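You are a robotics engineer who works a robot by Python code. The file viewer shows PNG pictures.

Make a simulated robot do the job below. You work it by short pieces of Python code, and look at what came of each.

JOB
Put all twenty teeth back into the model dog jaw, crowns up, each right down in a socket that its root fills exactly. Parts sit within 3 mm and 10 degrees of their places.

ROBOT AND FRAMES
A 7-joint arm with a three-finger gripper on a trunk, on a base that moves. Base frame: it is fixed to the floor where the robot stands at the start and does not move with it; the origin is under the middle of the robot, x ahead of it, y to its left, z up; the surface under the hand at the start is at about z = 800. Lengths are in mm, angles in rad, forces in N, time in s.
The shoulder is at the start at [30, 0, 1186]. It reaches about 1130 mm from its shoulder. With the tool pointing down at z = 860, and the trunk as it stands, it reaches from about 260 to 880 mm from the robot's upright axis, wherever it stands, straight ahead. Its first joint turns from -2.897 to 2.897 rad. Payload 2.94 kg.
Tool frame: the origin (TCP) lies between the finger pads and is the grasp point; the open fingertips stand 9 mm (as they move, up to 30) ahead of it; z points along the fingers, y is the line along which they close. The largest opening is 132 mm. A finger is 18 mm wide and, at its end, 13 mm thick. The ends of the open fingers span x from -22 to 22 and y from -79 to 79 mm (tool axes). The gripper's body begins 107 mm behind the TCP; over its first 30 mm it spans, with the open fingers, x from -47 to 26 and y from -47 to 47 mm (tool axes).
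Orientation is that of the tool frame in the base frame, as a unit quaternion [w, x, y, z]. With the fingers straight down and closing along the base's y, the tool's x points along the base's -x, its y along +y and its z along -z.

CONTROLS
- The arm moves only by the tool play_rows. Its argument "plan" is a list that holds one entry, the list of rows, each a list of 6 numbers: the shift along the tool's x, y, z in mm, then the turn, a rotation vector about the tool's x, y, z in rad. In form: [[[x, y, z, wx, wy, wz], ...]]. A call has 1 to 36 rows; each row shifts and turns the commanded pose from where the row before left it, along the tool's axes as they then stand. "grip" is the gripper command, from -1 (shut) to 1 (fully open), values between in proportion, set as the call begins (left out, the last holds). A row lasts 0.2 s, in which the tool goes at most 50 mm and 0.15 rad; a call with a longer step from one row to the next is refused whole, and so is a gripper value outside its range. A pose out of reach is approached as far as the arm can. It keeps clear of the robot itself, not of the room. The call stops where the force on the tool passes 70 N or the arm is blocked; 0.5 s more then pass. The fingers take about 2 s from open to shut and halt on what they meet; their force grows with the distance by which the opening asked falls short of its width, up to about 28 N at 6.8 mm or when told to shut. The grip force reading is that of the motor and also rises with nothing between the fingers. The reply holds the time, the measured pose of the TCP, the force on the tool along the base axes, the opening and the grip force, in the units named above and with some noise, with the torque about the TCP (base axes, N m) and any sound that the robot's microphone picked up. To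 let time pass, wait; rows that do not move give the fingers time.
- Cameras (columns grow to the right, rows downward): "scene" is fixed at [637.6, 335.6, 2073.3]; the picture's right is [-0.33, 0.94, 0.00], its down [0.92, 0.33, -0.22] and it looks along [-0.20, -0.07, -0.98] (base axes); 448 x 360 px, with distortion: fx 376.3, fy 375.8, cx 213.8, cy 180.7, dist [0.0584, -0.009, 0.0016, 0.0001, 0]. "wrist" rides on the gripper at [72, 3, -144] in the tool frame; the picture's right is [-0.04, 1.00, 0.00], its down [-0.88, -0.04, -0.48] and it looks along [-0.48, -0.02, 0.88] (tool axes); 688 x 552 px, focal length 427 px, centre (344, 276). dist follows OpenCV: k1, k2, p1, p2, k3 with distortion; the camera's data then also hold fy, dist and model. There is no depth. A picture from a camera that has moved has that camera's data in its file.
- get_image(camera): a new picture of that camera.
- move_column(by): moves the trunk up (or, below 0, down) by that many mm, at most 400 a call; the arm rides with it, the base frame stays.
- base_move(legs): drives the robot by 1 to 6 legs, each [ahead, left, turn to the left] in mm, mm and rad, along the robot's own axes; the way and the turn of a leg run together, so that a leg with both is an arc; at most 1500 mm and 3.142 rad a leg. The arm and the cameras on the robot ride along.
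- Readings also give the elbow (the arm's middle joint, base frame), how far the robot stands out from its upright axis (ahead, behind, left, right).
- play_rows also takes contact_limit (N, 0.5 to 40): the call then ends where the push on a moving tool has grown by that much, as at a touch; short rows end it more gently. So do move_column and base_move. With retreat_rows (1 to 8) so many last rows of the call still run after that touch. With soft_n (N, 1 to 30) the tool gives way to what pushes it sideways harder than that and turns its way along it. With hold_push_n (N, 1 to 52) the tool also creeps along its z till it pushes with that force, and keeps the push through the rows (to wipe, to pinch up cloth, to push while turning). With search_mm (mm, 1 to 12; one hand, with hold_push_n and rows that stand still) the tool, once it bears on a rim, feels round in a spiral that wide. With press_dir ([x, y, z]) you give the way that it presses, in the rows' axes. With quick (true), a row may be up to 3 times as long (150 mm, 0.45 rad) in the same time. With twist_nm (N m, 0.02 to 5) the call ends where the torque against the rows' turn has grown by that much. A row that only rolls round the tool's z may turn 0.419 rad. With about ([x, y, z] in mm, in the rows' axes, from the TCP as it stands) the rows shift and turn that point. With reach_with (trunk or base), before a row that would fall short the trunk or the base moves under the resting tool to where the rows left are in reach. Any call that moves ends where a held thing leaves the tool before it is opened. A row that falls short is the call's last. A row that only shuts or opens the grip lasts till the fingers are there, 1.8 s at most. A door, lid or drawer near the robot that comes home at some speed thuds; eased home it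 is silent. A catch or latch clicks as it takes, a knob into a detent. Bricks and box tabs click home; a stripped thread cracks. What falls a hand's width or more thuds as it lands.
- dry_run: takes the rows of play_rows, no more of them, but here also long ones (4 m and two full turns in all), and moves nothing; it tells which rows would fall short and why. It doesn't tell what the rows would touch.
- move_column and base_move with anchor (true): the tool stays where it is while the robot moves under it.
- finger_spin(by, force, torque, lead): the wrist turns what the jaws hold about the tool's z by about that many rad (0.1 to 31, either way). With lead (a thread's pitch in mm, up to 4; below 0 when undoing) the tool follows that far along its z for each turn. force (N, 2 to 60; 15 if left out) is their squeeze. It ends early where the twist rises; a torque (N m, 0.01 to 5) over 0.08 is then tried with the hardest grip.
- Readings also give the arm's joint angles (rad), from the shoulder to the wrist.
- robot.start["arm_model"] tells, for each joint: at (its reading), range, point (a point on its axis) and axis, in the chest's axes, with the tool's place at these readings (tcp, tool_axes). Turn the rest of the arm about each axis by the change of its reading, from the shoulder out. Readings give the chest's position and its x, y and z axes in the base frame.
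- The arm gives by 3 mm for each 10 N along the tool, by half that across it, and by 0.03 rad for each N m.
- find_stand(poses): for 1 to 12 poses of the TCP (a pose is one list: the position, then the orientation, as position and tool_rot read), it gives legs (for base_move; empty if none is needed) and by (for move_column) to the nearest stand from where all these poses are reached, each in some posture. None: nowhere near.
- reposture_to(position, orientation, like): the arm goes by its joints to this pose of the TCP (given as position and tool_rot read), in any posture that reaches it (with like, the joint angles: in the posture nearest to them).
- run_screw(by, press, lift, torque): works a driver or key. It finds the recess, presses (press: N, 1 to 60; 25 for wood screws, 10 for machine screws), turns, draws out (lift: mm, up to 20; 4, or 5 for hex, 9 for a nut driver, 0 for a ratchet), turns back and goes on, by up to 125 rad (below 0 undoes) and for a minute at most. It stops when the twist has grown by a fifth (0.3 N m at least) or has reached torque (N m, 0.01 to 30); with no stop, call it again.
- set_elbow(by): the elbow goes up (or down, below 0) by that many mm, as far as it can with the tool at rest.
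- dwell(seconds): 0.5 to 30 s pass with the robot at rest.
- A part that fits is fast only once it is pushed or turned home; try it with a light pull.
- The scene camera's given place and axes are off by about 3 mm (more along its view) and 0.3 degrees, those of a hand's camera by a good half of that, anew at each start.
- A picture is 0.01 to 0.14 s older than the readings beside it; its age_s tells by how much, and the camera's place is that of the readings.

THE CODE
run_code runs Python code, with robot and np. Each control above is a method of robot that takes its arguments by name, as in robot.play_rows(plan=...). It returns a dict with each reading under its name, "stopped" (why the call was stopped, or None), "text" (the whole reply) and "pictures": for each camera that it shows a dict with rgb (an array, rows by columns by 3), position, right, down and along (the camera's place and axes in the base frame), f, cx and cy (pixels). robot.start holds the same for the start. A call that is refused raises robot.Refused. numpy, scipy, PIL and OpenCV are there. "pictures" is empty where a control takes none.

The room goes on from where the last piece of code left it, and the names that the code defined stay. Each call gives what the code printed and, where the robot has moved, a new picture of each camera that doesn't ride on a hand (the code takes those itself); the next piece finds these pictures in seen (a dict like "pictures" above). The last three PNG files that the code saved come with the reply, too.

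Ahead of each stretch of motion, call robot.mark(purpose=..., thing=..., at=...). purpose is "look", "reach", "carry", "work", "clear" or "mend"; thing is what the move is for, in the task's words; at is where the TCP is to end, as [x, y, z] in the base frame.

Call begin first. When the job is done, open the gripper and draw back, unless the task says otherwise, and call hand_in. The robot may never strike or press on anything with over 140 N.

Request:
begin()

```text
The code runs in /workdir/runs/start0.
t: 0.0
position: [464.0, -52.3, 1145.2]
tool_rot: [0.0, 0.0, 1.0, 0.0]
wrist_force: [-0.2, 0.2, -0.2]
ft_torque: [-0.05, -0.01, -0.04]
opening: 131.9
grasp_force: 0.1
joint angles: [0.122, -0.103, 0.344, 1.936, 0.0, 0.962, -0.122]
elbow: [99.6, -10.7, 1617.4]
trunk travel left (down, up): [-250.0, 290.0]
robot x, y, heading: [-4.8, -2.4, 0.002]
stands out: [519.0, 270.0, 294.0, 270.0]
chest position: [5.3, 0.3, 1185.0]
chest axes: [[1.0, 0.0, -0.0031], [0.0, 1.0, -0.0007], [0.0031, 0.0007, 1.0]]
at 0 s; pictures: scene
```

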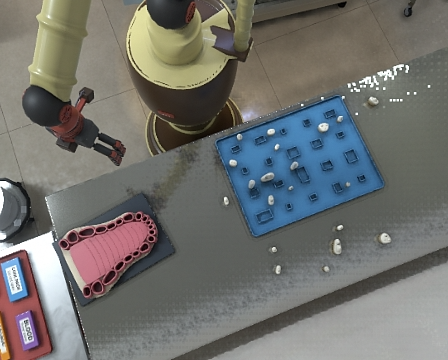

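```python
import numpy as np, cv2
from PIL import Image
print({k:v for k,v in robot.start.items() if k not in('pictures',)})
s=robot.get_image(camera='scene'); w=robot.get_image(camera='wrist')
for r in (s,w):
    for k,p in r['pictures'].items():
        print(k,{a:b for a,b in p.items() if a!='rgb'})
im=s['pictures']['scene']['rgb']
Image.fromarray(im).resize((448*3,360*3),Image.LANCZOS).save('s.png')
Image.fromarray(w['pictures']['wrist']['rgb']).save('w.png')
```

```text
{'stopped': None, 'text': 't: 0.0\nposition: [464.0, -52.3, 1145.2]\ntool_rot: [0.0, 0.0, 1.0, 0.0]\nwrist_force: [-0.2, 0.2, -0.2]\nft_torque: [-0.05, -0.01, -0.04]\nopening: 131.9\ngrasp_force: 0.1\njoint angles: [0.122, -0.103, 0.344, 1.936, 0.0, 0.962, -0.122]\nelbow: [99.6, -10.7, 1617.4]\ntrunk travel left (down, up): [-250.0, 290.0]\nrobot x, y, heading: [-4.8, -2.4, 0.002]\nstands out: [519.0, 270.0, 294.0, 270.0]\nchest position: [5.3, 0.3, 1185.0]\nchest axes: [[1.0, 0.0, -0.0031], [0.0, 1.0, -0.0007], [0.0031, 0.0007, 1.0]]', 't': 0.0, 'position': [464.0, -52.3, 1145.2], 'tool_rot': [0.0, 0.0, 1.0, 0.0], 'wrist_force': [-0.2, 0.2, -0.2], 'ft_torque': [-0.05, -0.01, -0.04], 'opening': 131.9, 'grasp_force': 0.1, 'joint angles': [0.122, -0.103, 0.344, 1.936, 0.0, 0.962, -0.122], 'elbow': [99.6, -10.7, 1617.4], 'trunk travel left (down, up)': [-250.0, 290.0], 'robot x, y, heading': [-4.8, -2.4, 0.002], 'stands out': [519.0, 270.0, 294.0, 270.0], 'chest position': [5.3, 0.3, 1185.0], 'chest axes': [[1.0, 0.0, -0.0031], [0.0, 1.0, -0.0007], [0.0031, 0.0007, 1.0]], 'arm_model': {'at': [0.1227, -0.10263, 0.34435, 1.93592, 0.00035, 0.96203, -0.12287], 'range': [[-2.86234, 2.86234], [-1.46608, 2.05949], [-0.45379, 1.65806], [0.03491, 2.56563], [-2.86234, 2.86234], [-2.00713, 2.00713], [-3.00197, 3.00197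]], 'point': [[26.9, -0.7, -176.8], [26.4, -0.8, 1.2], [2.9, 1.9, 223.5], [95.5, -9.8, 430.9], [226.8, -25.9, 390.1], [456.2, -54.1, 230.8], [456.5, -54.0, 160.8]], 'axis': [[0.0031, 0.0007, -1.0], [0.1225, 0.9925, 0.001], [0.1225, 0.9925, 0.001], [0.1225, 0.9925, 0.001], [0.817, -0.1002, -0.5678], [0.1226, 0.9925, 0.0013], [0.0051, 0.0006, -1.0]], 'slides': [False, False, False, False, False, False, False], 'tcp': [457.5, -53.9, -37.2], 'tool_axes': [[-1.0, 0.0, -0.0051], [0.0, 1.0, 0.0006], [0.0051, 0.0006, -1.0]]}}
scene {'position': array([ 637.6,  335.6, 2073.3]), 'right': array([-0.3333,  0.9428,  0.    ]), 'down': array([ 0.9203,  0.3253, -0.2172]), 'along': array([-0.2048, -0.0724, -0.9761]), 'f': 376.3, 'cx': 213.8, 'cy': 180.7, 'fy': 375.8, 'dist': array([ 0.0584, -0.009 ,  0.0016,  0.0001,  0.    ]), 'model': 'radial', 'age_s': 0.117}
wrist {'position': array([ 392.3,  -47.8, 1287.4]), 'right': array([ 4.370e-02,  9.991e-01, -6.000e-04]), 'down': array([ 0.8791, -0.0381,  0.4751]), 'along': array([ 0.4746, -0.0213, -0.8799]), 'f': 427.2, 'cx': 344.0, 'cy': 276.0, 'age_s': 0.116}
at 0 s; pictures: s.png, w.png
```

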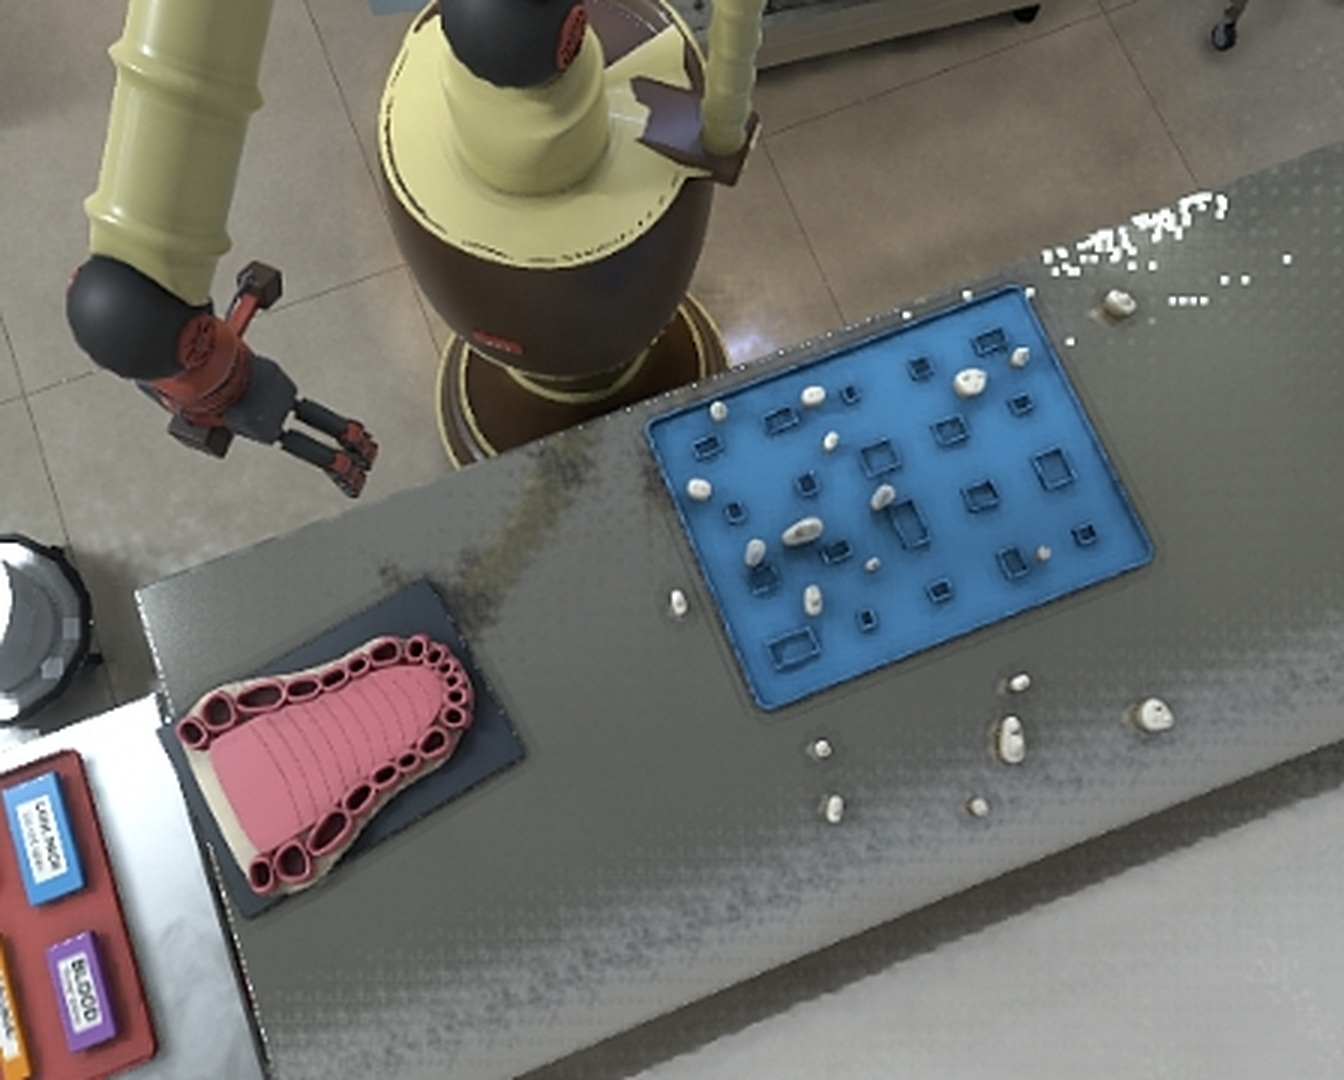

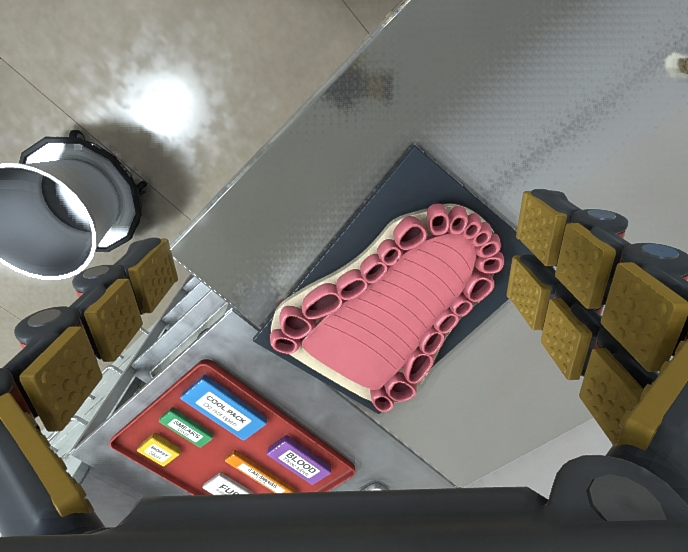

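```python
def grab(cam,n=4):
    ims=[];
    for i in range(n):
        r=robot.get_image(camera=cam); p=r['pictures'][cam]; ims.append(p['rgb'].astype(np.float32))
    q=dict(p); q['rgb']=np.mean(ims,0); q['tcp']=np.array(r['position']); q['rot']=np.array(r['tool_rot'])
    return q
def crop(p,x0,y0,x1,y1,sc,name):
    im=np.clip(p['rgb'] if isinstance(p,dict) else p,0,255).astype(np.uint8)[y0:y1,x0:x1]
    im=cv2.resize(im,None,fx=sc,fy=sc,interpolation=cv2.INTER_CUBIC)
    Image.fromarray(im).save(name); return im
S0=grab('scene',8); W0=grab('wrist',6)
crop(S0,205,85,405,285,6,'a.png')
crop(W0,240,130,530,430,4,'b.png')
def ray(p,u,v):
    x=(u-p['cx'])/p['f']; y=(v-p['cy'])/p.get('fy',p['f'])
    if 'dist' in p:
        K=np.array([[p['f'],0,p['cx']],[0,p['fy'],p['cy']],[0,0,1]])
        x,y=cv2.undistortPoints(np.array([[[u,v]]],float),K,np.array(p['dist']))[0,0]
    d=np.array(p['right'])*x+np.array(p['down'])*y+np.array(p['along'])
    return np.array(p['position']),d/np.linalg.norm(d)
def atz(p,u,v,z):
    o,d=ray(p,u,v); return o+d*(z-o[2])/d[2]
for uv in [(215,141),(343,95),(384,185),(254,236),(142,194),(174,251),(82,304),(53,243),(46,197),(226,200),(373,100),(385,238),(278,269)]:
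    print(uv,atz(S0,*uv,800).round())
for uv in [(415,143),(254,339),(378,416),(170,250)]:
    print(uv,atz(W0,*uv,800).round())
```

```text
Traceback (most recent call last):
  File "code2", line 12, in <module>
    S0=grab('scene',8); W0=grab('wrist',6)
  File "code2", line 6, in grab
    q=dict(p); q['rgb']=np.mean(ims,0); q['tcp']=np.array(r['position']); q['rot']=np.array(r['tool_rot'])
                                                          ~^^^^^^^^^^^^
KeyError: 'position'
at 0 s; pictures: none, as the robot has not moved
```

```python
print(s.keys(), s['text'])
def grab(cam,n=4):
    ims=[];ps=[]
    for i in range(n):
        r=robot.get_image(camera=cam); p=r['pictures'][cam]; ims.append(p['rgb'].astype(np.float32)); ps.append(p)
    q=dict(p); q['rgb']=np.mean(ims,0)
    for k in ('position','right','down','along'):
        q[k]=np.mean([np.array(x[k]) for x in ps],0)
    return q
def crop(p,x0,y0,x1,y1,sc,name):
    im=np.clip(p['rgb'] if isinstance(p,dict) else p,0,255).astype(np.uint8)[y0:y1,x0:x1]
    im=cv2.resize(im,None,fx=sc,fy=sc,interpolation=cv2.INTER_CUBIC)
    Image.fromarray(im).save(name); return im
S0=grab('scene',8); W0=grab('wrist',6)
crop(S0,205,85,405,285,6,'a.png')
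crop(W0,240,130,530,430,4,'b.png')
def ray(p,u,v):
    x=(u-p['cx'])/p['f']; y=(v-p['cy'])/p.get('fy',p['f'])
    if 'dist' in p:
        K=np.array([[p['f'],0,p['cx']],[0,p['fy'],p['cy']],[0,0,1]])
        x,y=cv2.undistortPoints(np.array([[[u,v]]],float),K,np.array(p['dist']))[0,0]
    d=np.array(p['right'])*x+np.array(p['down'])*y+np.array(p['along'])
    return np.array(p['position']),d/np.linalg.norm(d)
def atz(p,u,v,z):
    o,d=ray(p,u,v); return o+d*(z-o[2])/d[2]
for uv in [(215,141),(343,95),(384,185),(254,236),(142,194),(174,251),(82,304),(53,243),(46,197),(226,200),(373,100),(385,238),(278,269)]:
    print(uv,atz(S0,*uv,800).round())
for uv in [(415,143),(254,339),(378,416),(170,250)]:
    print(uv,atz(W0,*uv,800).round())
for i in range(4):
    p=robot.get_image(camera='wrist')['pictures']['wrist']; print(p['position'],p['along'],p['right'])
```

```text
dict_keys(['stopped', 'text', 'taken', 'pictures']) taken
(215, 141) [233. 197. 800.]
(343, 95) [-86. 576. 800.]
(384, 185) [190. 795. 800.]
(254, 236) [505. 431. 800.]
(142, 194) [497.  24. 800.]
(174, 251) [640. 196. 800.]
(82, 304) [891. -21. 800.]
(53, 243) [ 746. -190.  800.]
(46, 197) [ 614. -277.  800.]
(226, 200) [420. 303. 800.]
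(373, 100) [-102.  682.  800.]
(385, 238) [365. 840. 800.]
(278, 269) [580. 538. 800.]
(415, 143) [491.  26. 800.]
(254, 339) [ 750. -191.  800.]
(378, 416) [908. -17. 800.]
(170, 250) [ 609. -276.  800.]
[ 392.3  -47.8 1287.4] [ 0.4746 -0.0213 -0.8799] [ 4.370e-02  9.991e-01 -6.000e-04]
[ 392.3  -47.8 1287.4] [ 0.4746 -0.0213 -0.8799] [ 4.370e-02  9.991e-01 -6.000e-04]
[ 392.3  -47.8 1287.4] [ 0.4746 -0.0213 -0.8799] [ 4.370e-02  9.991e-01 -6.000e-04]
[ 392.3  -47.8 1287.4] [ 0.4746 -0.0213 -0.8799] [ 4.370e-02  9.991e-01 -6.000e-04]
at 0 s; pictures: a.png, b.png
```

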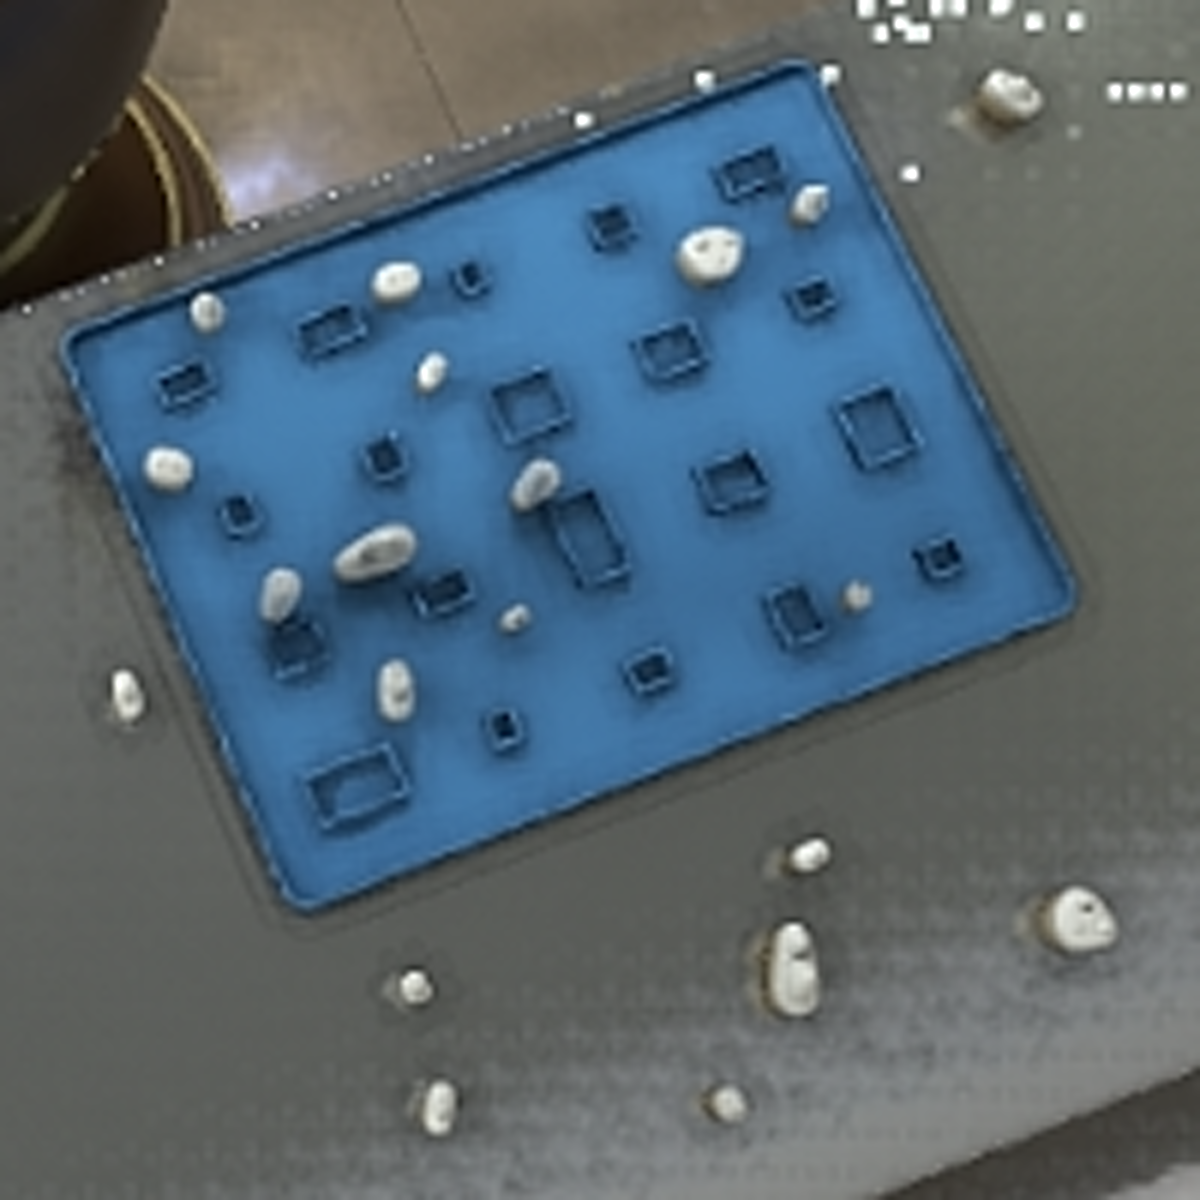

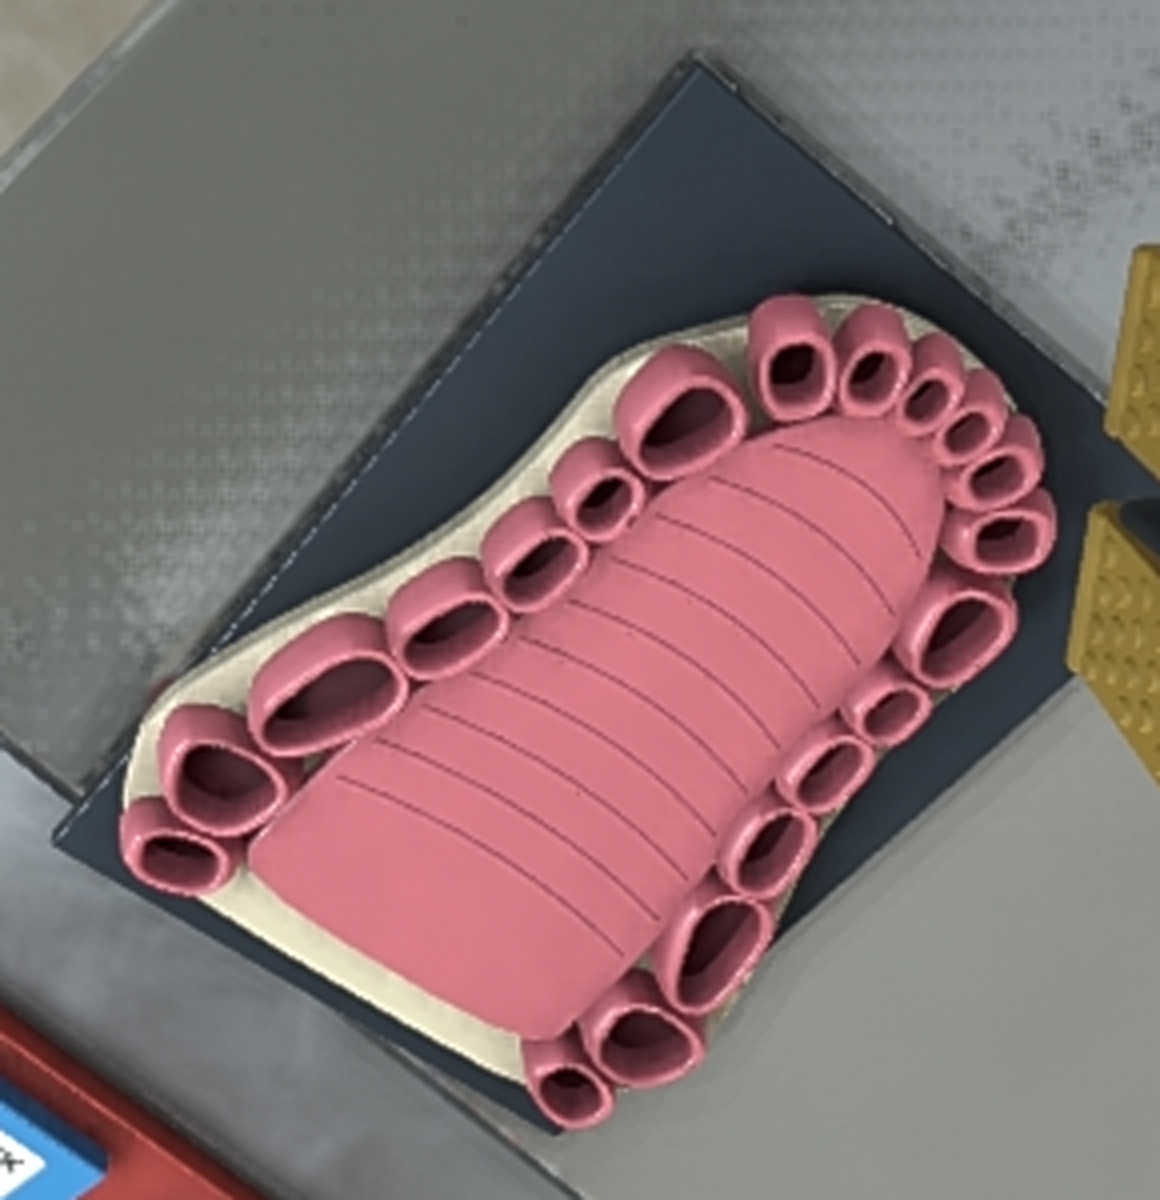

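```python
from scipy.spatial.transform import Rotation as Rot, Slerp
import pickle, time
def q2R(q): return Rot.from_quat([q[1],q[2],q[3],q[0]]).as_matrix()
def R2q(R): q=Rot.from_matrix(R).as_quat(); return [q[3],q[0],q[1],q[2]]
def Rz(a): return Rot.from_euler('z',a,degrees=True).as_matrix()
def Ry(a): return Rot.from_euler('y',a,degrees=True).as_matrix()
def Rx(a): return Rot.from_euler('x',a,degrees=True).as_matrix()
def Rtool(yaw,tilt=0,roll=0): return Rz(yaw)@np.diag([-1.,1,-1])@Ry(tilt)@Rx(roll)
def proj(p,P):
    d=np.atleast_2d(P)-np.array(p['position'])
    x=d@np.array(p['right']);y=d@np.array(p['down']);z=d@np.array(p['along'])
    x=x/z;y=y/z
    if 'dist' in p:
        k1,k2,p1,p2,k3=p['dist']; r2=x*x+y*y; g=1+k1*r2+k2*r2*r2
        x,y=x*g+2*p1*x*y+p2*(r2+2*x*x), y*g+p1*(r2+2*y*y)+2*p2*x*y
    return np.stack([p['cx']+p['f']*x,p['cy']+p.get('fy',p['f'])*y],1)
def tri(obs):
    A=np.zeros((3,3));b=np.zeros(3)
    for p,u,v in obs:
        o,d=ray(p,u,v); M=np.eye(3)-np.outer(d,d); A+=M;b+=M@o
    P=np.linalg.solve(A,b)
    return P,[np.round(proj(p,P)[0]-[u,v],1) for p,u,v in obs]
for a,b in [((190/3,732/3),(240+180/4,130+858/4)),((261/3,875/3),(240+572/4,130+1097/4)),((417/3,648/3),(240+797/4,130+378/4)),((454/3,716/3),(240+1003/4,130+540/4)),((428/3,580/3),(240+699/4,130+62/4)),((136/3,592/3),(171,249))]:
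    print(tri([(S0,a[0]-.33,a[1]-.33),(W0,b[0]-.375,b[1]-.375)]))
TS=[(205,310),(395,280),(430,372),(168,468),(535,483),(375,552),(280,595),(395,688),(514,617),(857,597),(710,253),(810,203),(126,693),(1010,96),(415,986),(438,1107),(808,855),(793,970),(727,1103),(1082,918)]
T0=np.array([atz(S0,205+u/6-.42,85+v/6-.42,835) for u,v in TS])
for i,t in enumerate(T0): print(i,t.round(),np.hypot(*t[:2]).round(),np.degrees(np.arctan2(t[1],t[0])).round())
crop(W0,0,0,688,552,2,'a.png');
```

```text
(array([ 734.51132586, -142.43891387,  836.3429598 ]), [array([0.5, 0. ]), array([-1. ,  0.5])])
(array([844.49269454, -12.52965017, 837.51507433]), [array([-0.1,  0. ]), array([ 0.1, -0. ])])
(array([572.15245368,  50.52651078, 839.727801  ]), [array([-0.2,  0.1]), array([ 0.4, -0.3])])
(array([627.26234173, 115.21545264, 836.55962376]), [array([-0.2,  0.1]), array([ 0.4, -0.3])])
(array([493.02740586,  25.16036234, 802.82668855]), [array([ 0.1, -0.1]), array([-0.2,  0.3])])
(array([ 614.29319299, -285.21097808,  784.30386018]), [array([0.8, 0.3]), array([-2.1,  0.5])])
0 [200. 273. 835.] 338.0 54.0
1 [147. 370. 835.] 398.0 68.0
2 [193. 406. 835.] 449.0 65.0
3 [297. 283. 835.] 410.0 44.0
4 [236. 481. 835.] 536.0 64.0
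5 [304. 409. 835.] 509.0 53.0
6 [346. 366. 835.] 503.0 47.0
7 [375. 443. 835.] 580.0 50.0
8 [314. 493. 835.] 584.0 57.0
9 [240. 668. 835.] 710.0 70.0
10 [ 71. 536. 835.] 541.0 82.0
11 [ 23. 582. 835.] 582.0 88.0
12 [427. 303. 835.] 524.0 35.0
13 [-79. 672. 835.] 677.0 97.0
14 [526. 501. 835.] 727.0 44.0
15 [582. 532. 835.] 788.0 42.0
16 [387. 681. 835.] 783.0 60.0
17 [450. 689. 835.] 823.0 57.0
18 [529. 674. 835.] 857.0 52.0
19 [371. 826. 835.] 905.0 66.0
at 0 s; pictures: a.png
```

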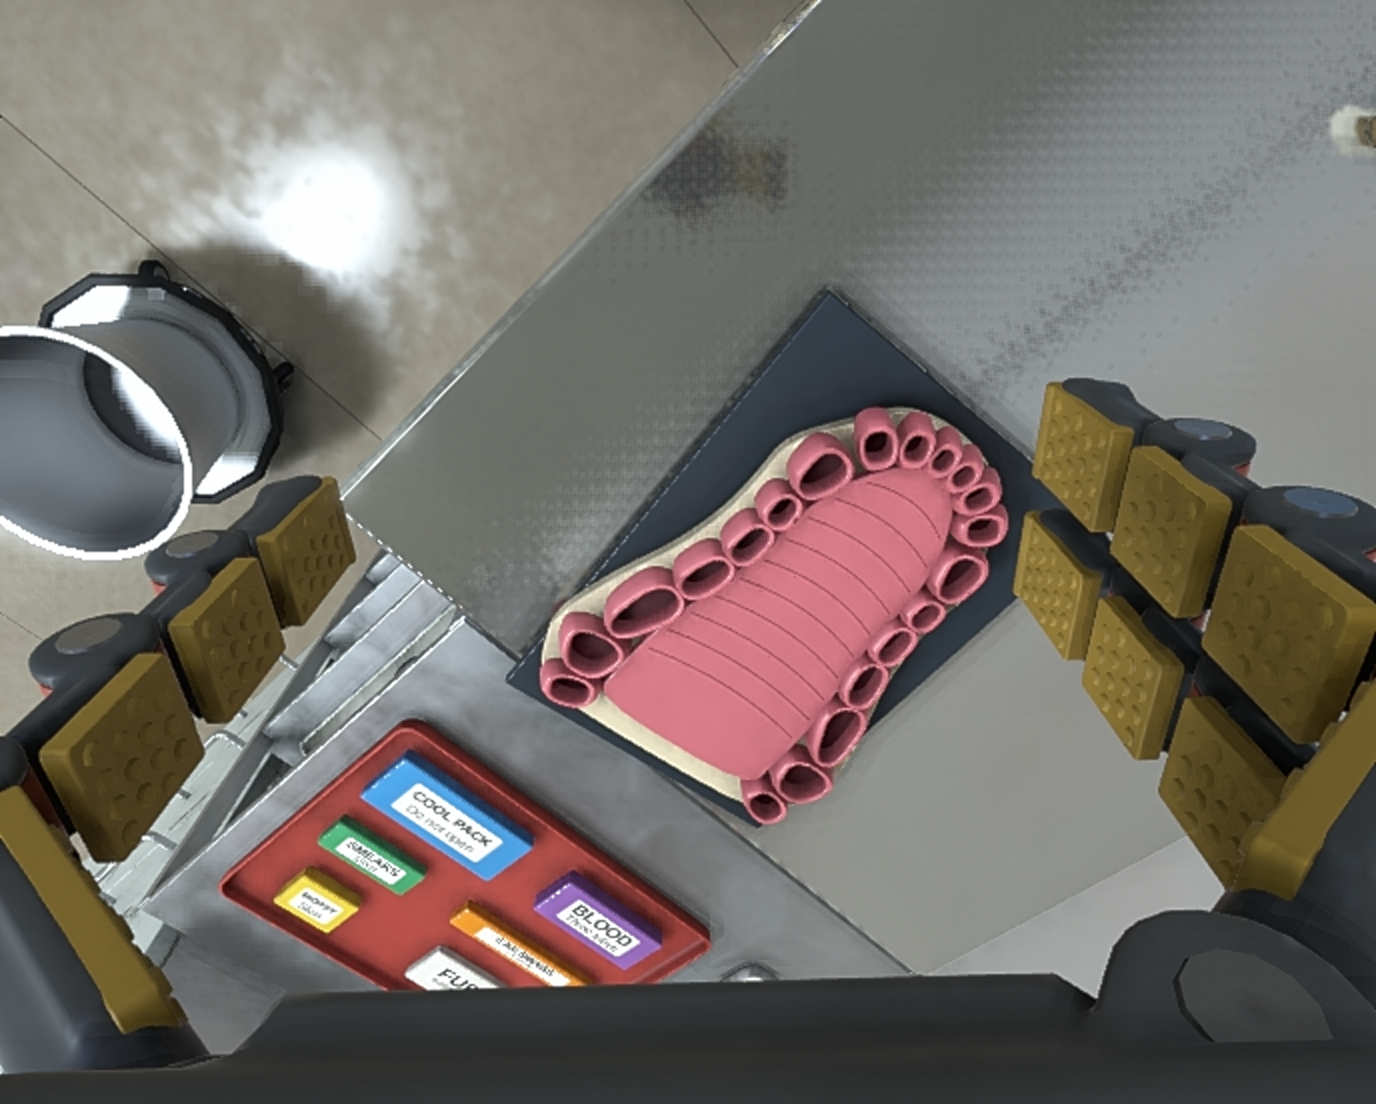

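```python
class St: pass
st=St(); st.p=np.array(robot.start['position'],float); st.R=q2R(robot.start['tool_rot']); st.r=robot.start; st.log=[]
CAM=np.array([72.,3,-144])
def upd(r):
    st.r=r; st.mp=np.array(r['position'],float); st.mR=q2R(r['tool_rot']); st.log.append({k:v for k,v in r.items() if k not in('pictures','text')})
def ypr(R):
    M=R@np.diag([-1.,1,-1]); return np.round(Rot.from_matrix(M).as_euler('ZYX',degrees=True),2)
def show(r=None):
    r=r or st.r
    print('t',r['t'],'pos',r['position'],'ypr',ypr(q2R(r['tool_rot'])),'F',r['wrist_force'],'op',r['opening'],'gf',r['grasp_force'],'stopped',r['stopped'])
def path_rows(wps,v=42.,w=0.13,blend=25.,nmin=2,p0=None,R0=None,ease=True):
    # wps: list of (pos,R). polyline with rounded corners, eased ends
    P=[st.p if p0 is None else p0]+[np.array(a,float) for a,_ in wps]; Rs=[st.R if R0 is None else R0]+[b for _,b in wps]
    L=[max(np.linalg.norm(P[i+1]-P[i])/v,Rot.from_matrix(Rs[i].T@Rs[i+1]).magnitude()/w,1e-3) for i in range(len(P)-1)]
    T=np.r_[0,np.cumsum(L)]; tot=T[-1]
    sl=Slerp(T,Rot.from_matrix(np.array(Rs))); P=np.array(P)
    def pos(t): return np.array([np.interp(t,T,P[:,k]) for k in range(3)])
    def spos(t):
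        h=min(blend/v,t,tot-t)
        if h<=1e-6: return pos(t)
        return np.mean([pos(x) for x in np.linspace(t-h,t+h,11)],0)
    n=max(nmin,int(np.ceil(tot+(1.0 if ease else 0))))
    wts=np.ones(n)
    if ease and n>=3: wts[0]=.5; wts[-1]=.5
    ts=np.r_[0,np.cumsum(wts)]/wts.sum()*tot; ts[-1]=tot
    rows=[];pp=P[0];RR=Rs[0]
    for t in ts[1:]:
        pn=spos(t);Rn=sl(min(t,tot)).as_matrix()
        rows.append([float(x) for x in np.r_[RR.T@(pn-pp),Rot.from_matrix(RR.T@Rn).as_rotvec()]]); pp,RR=pn,Rn
    return rows
def move(wps,grip=None,hold=0,v=42.,w=0.13,blend=25.,nmin=2,ease=True,quiet=False,**kw):
    rows=path_rows(wps,v,w,blend,nmin,ease=ease)+[[0.]*6]*hold
    assert len(rows)<=36,len(rows)
    if grip is not None: kw['grip']=float(grip)
    r=robot.play_rows(plan=[rows],**kw); upd(r)
    if r['stopped']: st.p=st.mp.copy(); st.R=st.mR.copy(); print(r['text'])
    else: st.p=np.array(wps[-1][0],float); st.R=wps[-1][1]
    if not quiet: show(r)
    return r
def dry(wps,**k):
    r=robot.dry_run(plan=[path_rows(wps,**k)]); print(r['text']); return r
V={}
def look(name,n=4):
    p=grab('wrist',n); p['tcp']=st.mp.copy(); p['R']=st.mR.copy(); p['op']=st.r['opening']; p['q']=st.r['joint angles']; p['cp']=st.p.copy(); p['cR']=st.R.copy(); V[name]=p; return p
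upd(robot.start); W0.update(tcp=st.mp.copy(),R=st.mR.copy(),op=131.9); V['W0']=W0
R=Rtool(-41.7,28.4); tgt=np.array([708,-5,1118.])-R@CAM
print(tgt,R@np.array([-.48,-.02,.88]))
dry([(tgt,R)])
```

```text
[702.1552481   -3.81052643 957.08566245] [-0.01055548 -0.01738215 -1.00239036]
every row is in reach
at 0 s; pictures: scene
```

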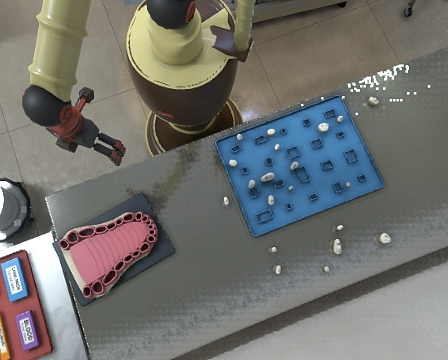

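```python
robot.mark(purpose='look',thing='sockets of the model dog jaw',at=[float(x) for x in tgt])
r=move([(tgt,R)]); print(r['text']); print(r['pictures'].keys())
p=look('J1',6); print(st.mR.T@(p['position']-st.mp), R.T@(p['position']-tgt))
crop(p,0,0,688,552,2,'a.png');
```

```text
t 2.3 pos [702.3, -3.8, 956.1] ypr [-41.72  28.57  -0.11] F [0.8, -0.1, 0.1] op 131.9 gf 0.3 stopped None
t: 2.3
position: [702.3, -3.8, 956.1]
tool_rot: [-0.231, 0.345, 0.906, 0.087]
wrist_force: [0.8, -0.1, 0.1]
ft_torque: [0.01, 0.02, 0.0]
opening: 131.9
grasp_force: 0.3
joint angles: [0.115, 0.909, 0.204, 1.026, 0.278, 1.422, 0.51]
elbow: [421.4, -44.5, 1382.4]
joints allow a turn about the tool's z of: [2.443, -3.491]
trunk travel left (down, up): [-250.0, 290.0]
robot x, y, heading: [-4.8, -2.4, 0.002]
stands out: [858.0, 270.0, 293.0, 270.0]
chest position: [8.5, 0.6, 1184.9]
chest axes: [[1.0, 0.0, -0.007], [0.0, 1.0, -0.0003], [0.007, 0.0003, 1.0]]
dict_keys([])
[  72.77398718    4.18137663 -143.81669889] [  71.78911895    4.56933696 -143.20456886]
at 2 s; pictures: scene, a.png
```

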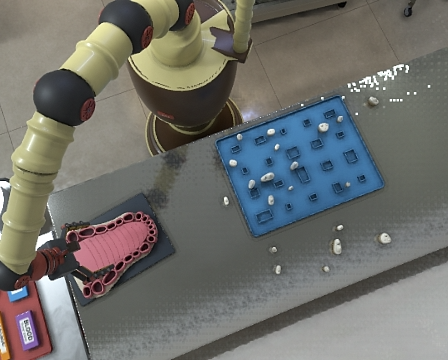

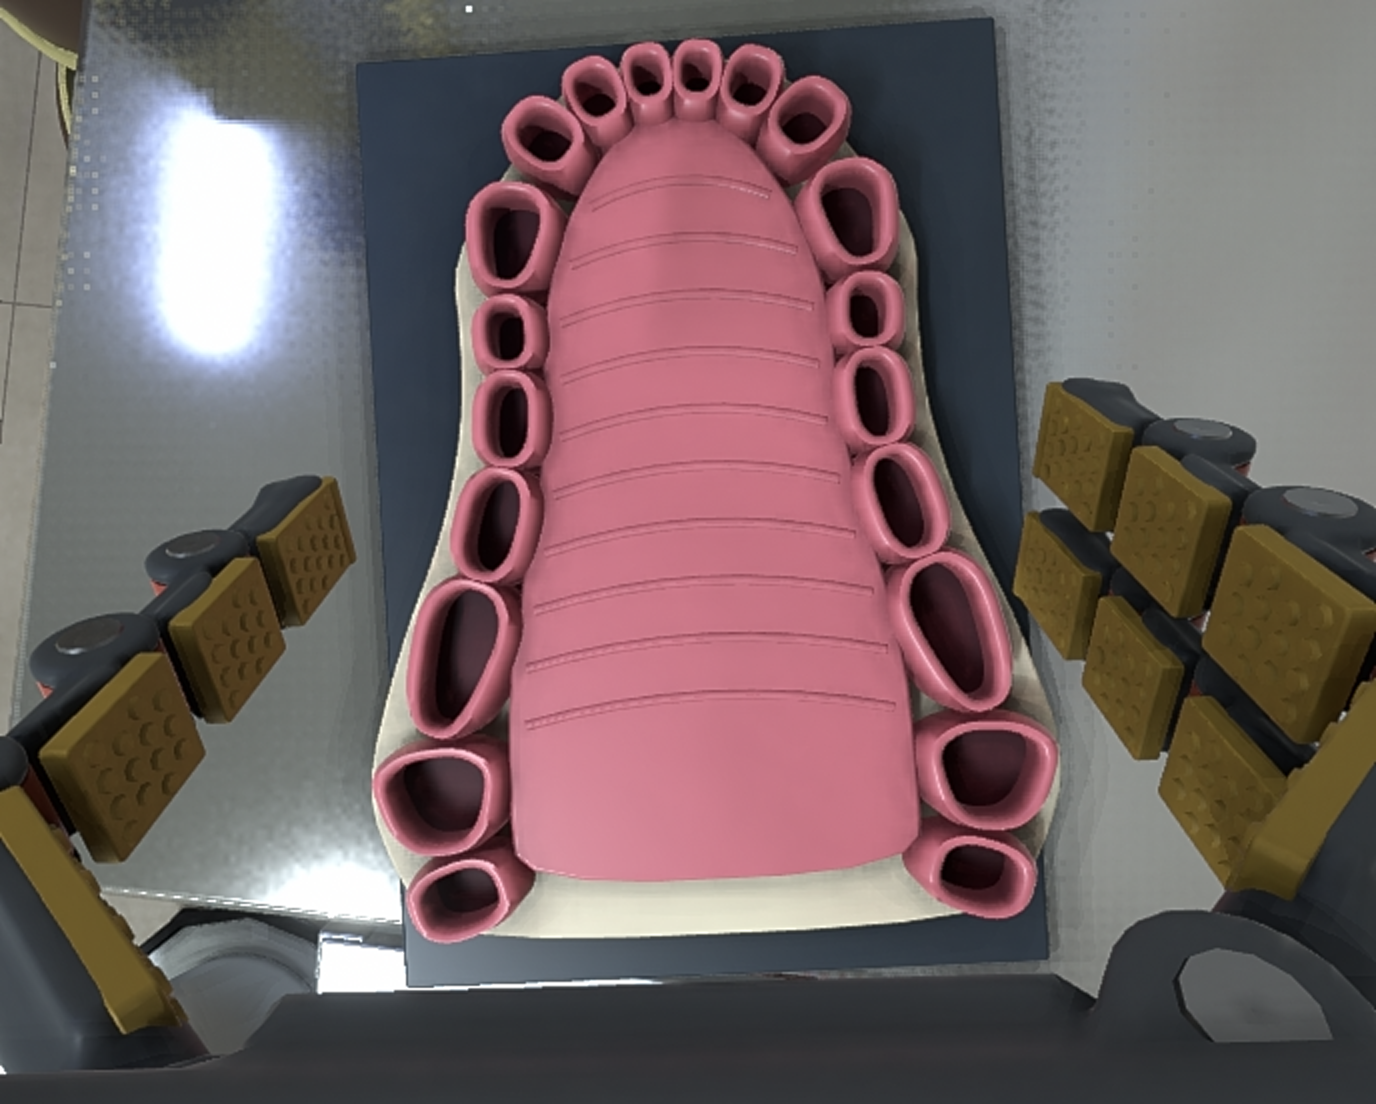

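```python
for i in range(4):
    r=robot.dwell(seconds=0.5); q=robot.get_image(camera='wrist')['pictures']['wrist']
    print(r['position'],r['tool_rot'],r['joint angles'],r['wrist_force'],q['position'],q['along'],q['right'])
crop(p,225,10,465,200,6,'a.png');
crop(p,180,220,300,480,5,'b.png');
crop(p,415,210,535,470,5,'c.png');
```

```text
[702.6, -3.9, 955.6] [-0.228, 0.346, 0.906, 0.087] [0.115, 0.908, 0.204, 1.028, 0.279, 1.417, 0.511] [0.1, 0.0, -0.2] [ 708.2   -5.  1115.4] [-0.0146 -0.0178 -0.9997] [ 0.6948  0.7188 -0.0228]
[702.4, -3.9, 955.8] [-0.228, 0.346, 0.906, 0.086] [0.115, 0.908, 0.204, 1.028, 0.279, 1.415, 0.511] [0.1, -0.6, -0.1] [ 707.9   -5.  1115.5] [-0.0142 -0.0178 -0.9997] [ 0.6947  0.7189 -0.0226]
[702.4, -3.9, 955.8] [-0.228, 0.346, 0.906, 0.086] [0.115, 0.908, 0.204, 1.028, 0.279, 1.415, 0.511] [-1.1, 0.5, -0.2] [ 707.9   -4.9 1115.6] [-0.0141 -0.0178 -0.9997] [ 0.6947  0.719  -0.0225]
[702.4, -3.9, 955.8] [-0.228, 0.346, 0.906, 0.086] [0.115, 0.908, 0.204, 1.028, 0.279, 1.415, 0.511] [0.9, -0.4, -0.1] [ 707.9   -4.9 1115.6] [-0.0141 -0.0178 -0.9997] [ 0.6947  0.719  -0.0225]
at 4 s; pictures: scene, a.png, b.png, c.png
```

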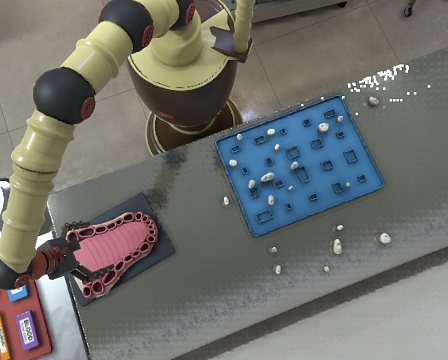

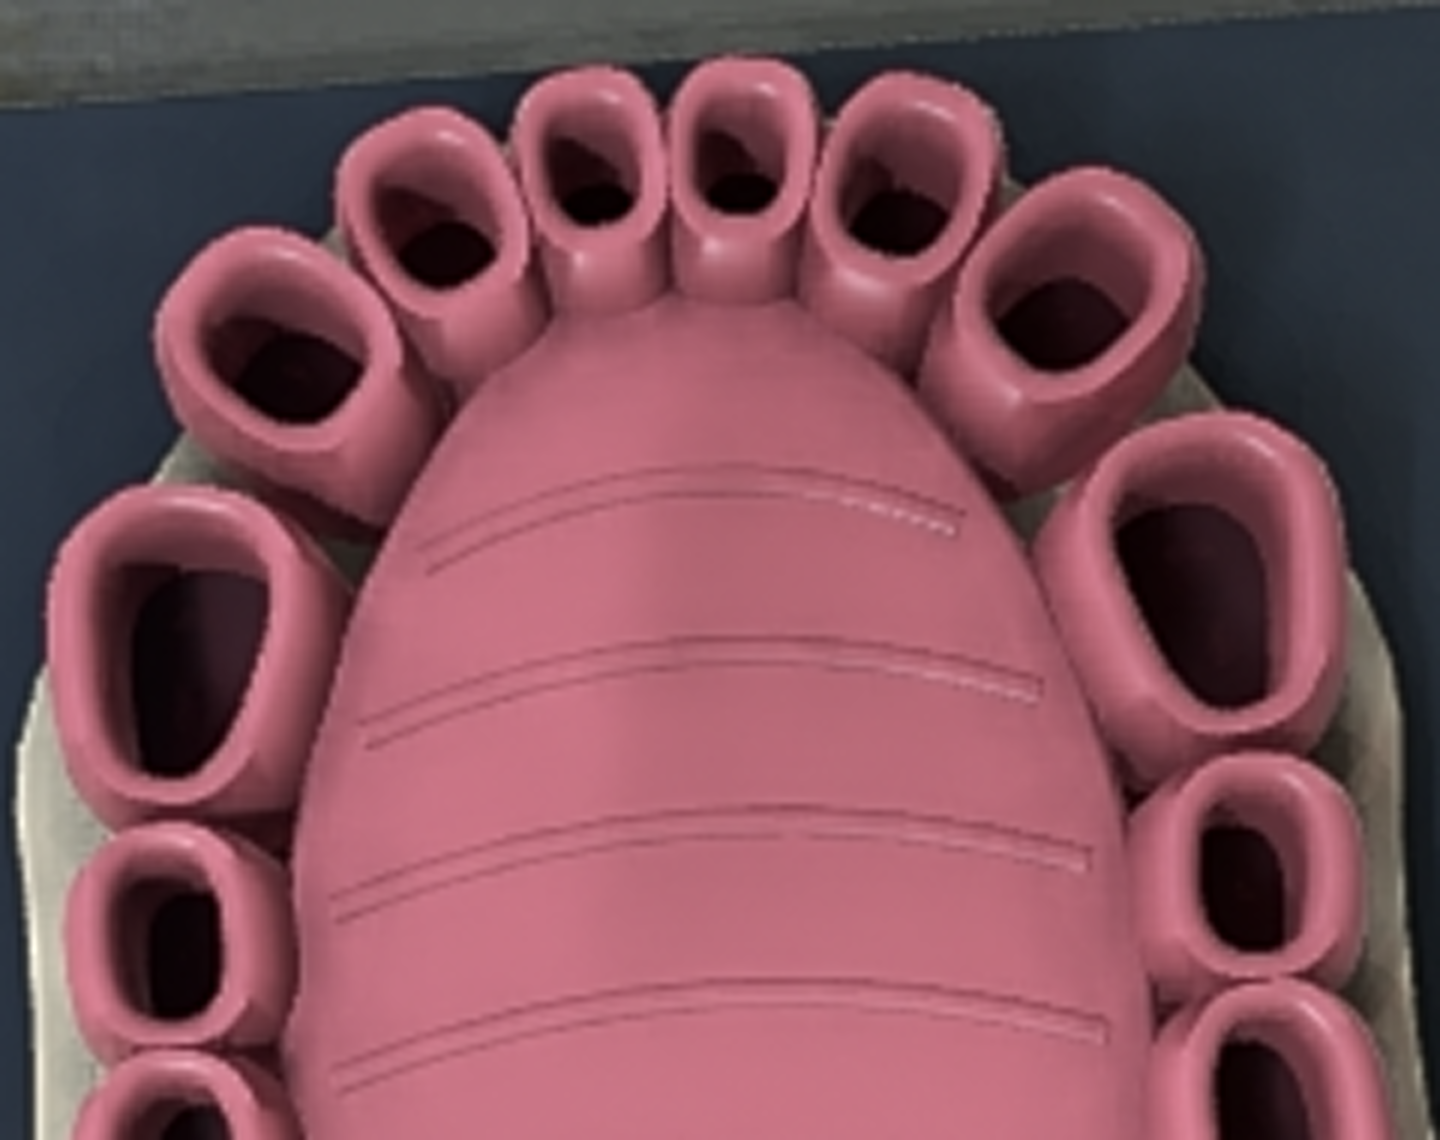

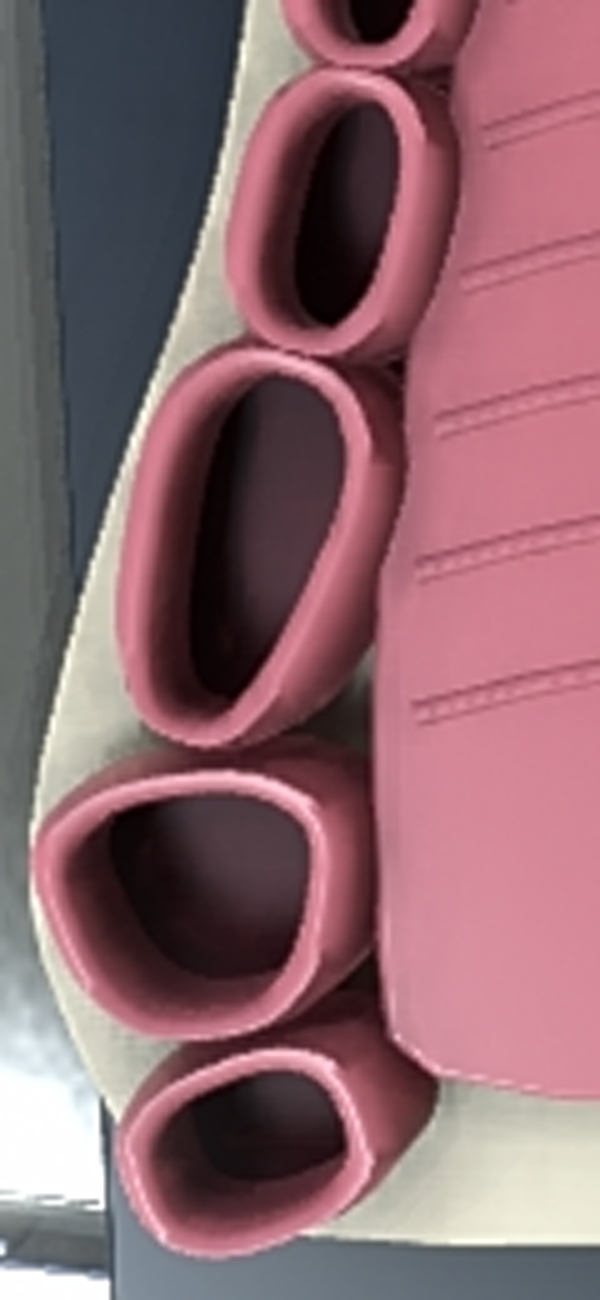

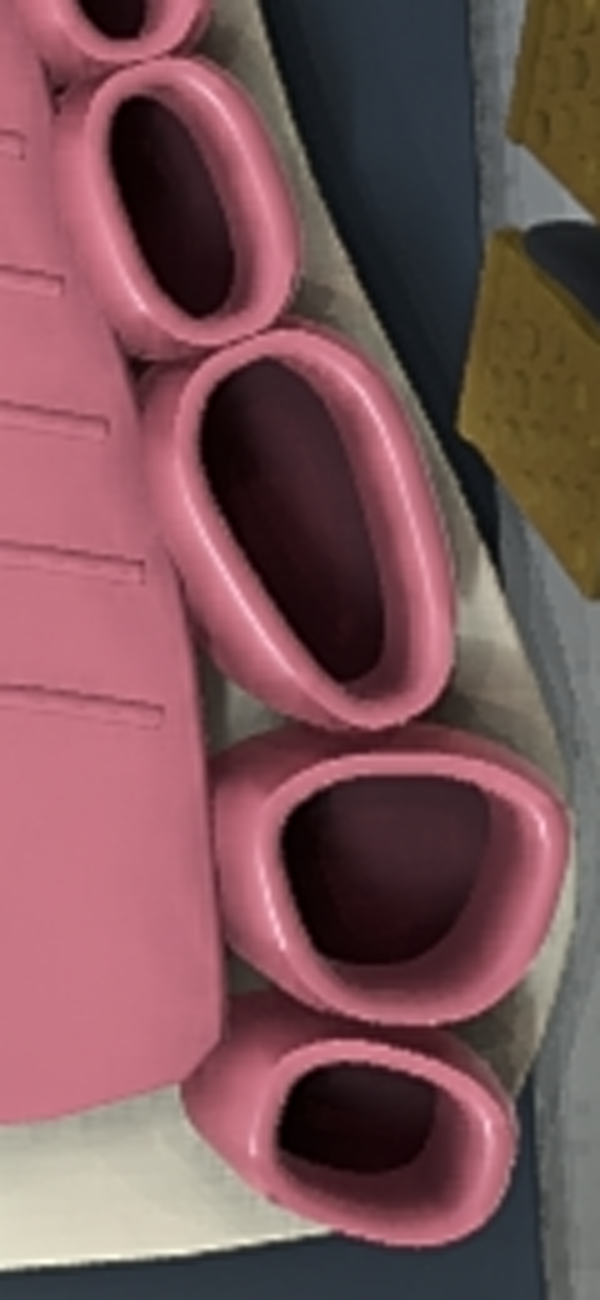

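```python
upd(r); p=look('J1',8)
def camR(p):
    M=np.stack([p['right'],p['down'],p['along']],1); U,_,Vt=np.linalg.svd(M); return U@Vt
for k in ('W0','J1'):
    q=V[k]; print(q['R'].T@(q['position']-q['tcp']), np.round(q['R'].T@camR(q),4))
MR=(V['W0']['R'].T@camR(V['W0'])); 
def rl(r,l,z,a=50): return Rz(a)@np.array([r,l,z],float)
R=Rtool(50,20); tgt=rl(480,25,1110)-R@CAM; print(tgt)
robot.mark(purpose='look',thing='teeth on the tray',at=[float(x) for x in tgt])
move([(tgt,R)],hold=3); time.sleep(1.2)
p=look('A',6); crop(p,0,0,688,552,2,'a.png');
```

```text
[  71.7    4.5 -142.2] [[-4.370e-02 -8.791e-01 -4.746e-01]
 [ 9.990e-01 -3.810e-02 -2.130e-02]
 [ 6.000e-04 -4.751e-01  8.799e-01]]
[  71.3353392     2.60774213 -143.07955501] [[-4.420e-02 -8.795e-01 -4.738e-01]
 [ 9.990e-01 -3.900e-02 -2.070e-02]
 [-3.000e-04 -4.742e-01  8.804e-01]]
[303.5168459  395.94321571 950.05881229]
t 8.8 pos [302.1, 395.9, 951.8] ypr [49.97 20.04  0.07] F [-0.3, 0.6, 0.3] op 131.9 gf 0.1 stopped None
at 9 s; pictures: scene, a.png
```

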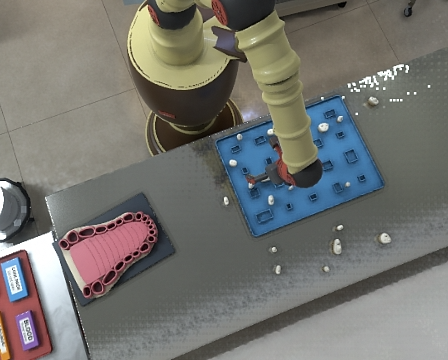

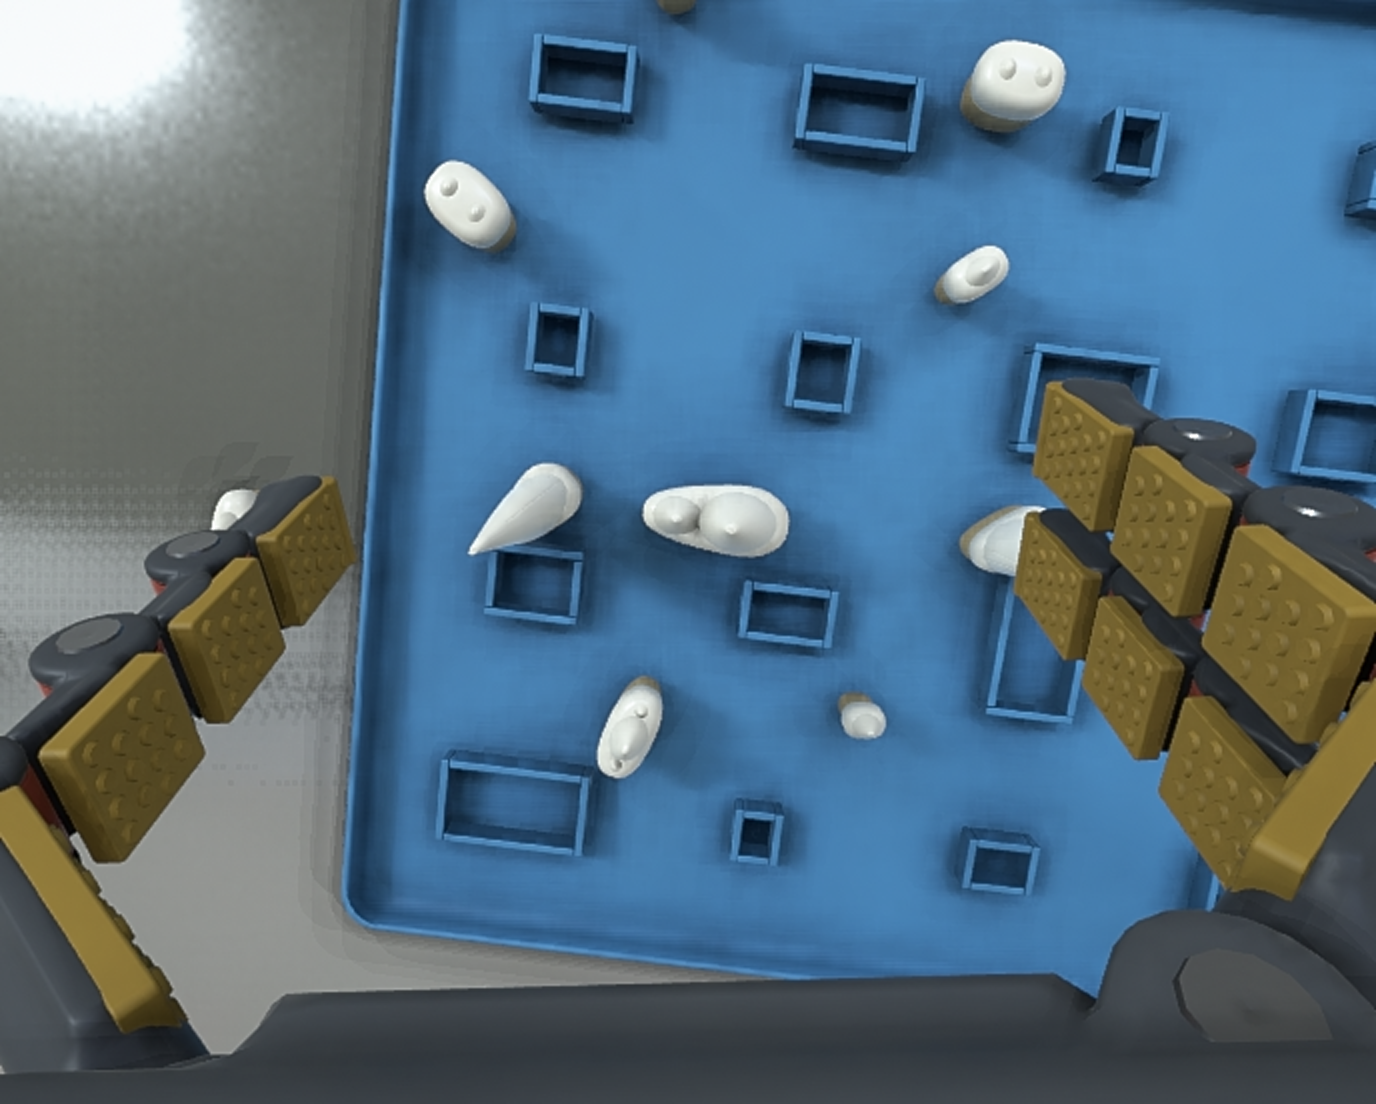

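```python
def sheet(items,name,sz=48,sc=5,cols=5):
    # items: (pic,u,v,label)
    tiles=[]
    for p,u,v,lab in items:
        im=np.clip(p['rgb'],0,255).astype(np.uint8)
        M=np.array([[sc,0,sc*(sz-u)],[0,sc,sc*(sz-v)]],float)
        t=cv2.warpAffine(im,M,(2*sz*sc,2*sz*sc),flags=cv2.INTER_CUBIC)
        cv2.putText(t,str(lab),(5,20),0,0.7,(255,255,0),2); tiles.append(t)
    while len(tiles)%cols: tiles.append(np.zeros_like(tiles[0]))
    Image.fromarray(np.vstack([np.hstack(tiles[i:i+cols]) for i in range(0,len(tiles),cols)])).save(name)
sheet([(p,506,43,1),(p,235,103,3),(p,486,137,2),(p,263,255,6),(p,358,260,5),(p,315,364,7),(p,431,358,8),(p,500,270,4)],'a.png',sz=42,sc=5,cols=3)
r=robot.dwell(seconds=0.5); upd(r); q=look('A',6); print(q['R'].T@(q['position']-q['tcp']),q['position']-q['tcp'])
```

```text
[  72.80717727    2.77587086 -142.90045304] [-14.5 -13.2 159.2]
at 9 s; pictures: scene, a.png
```

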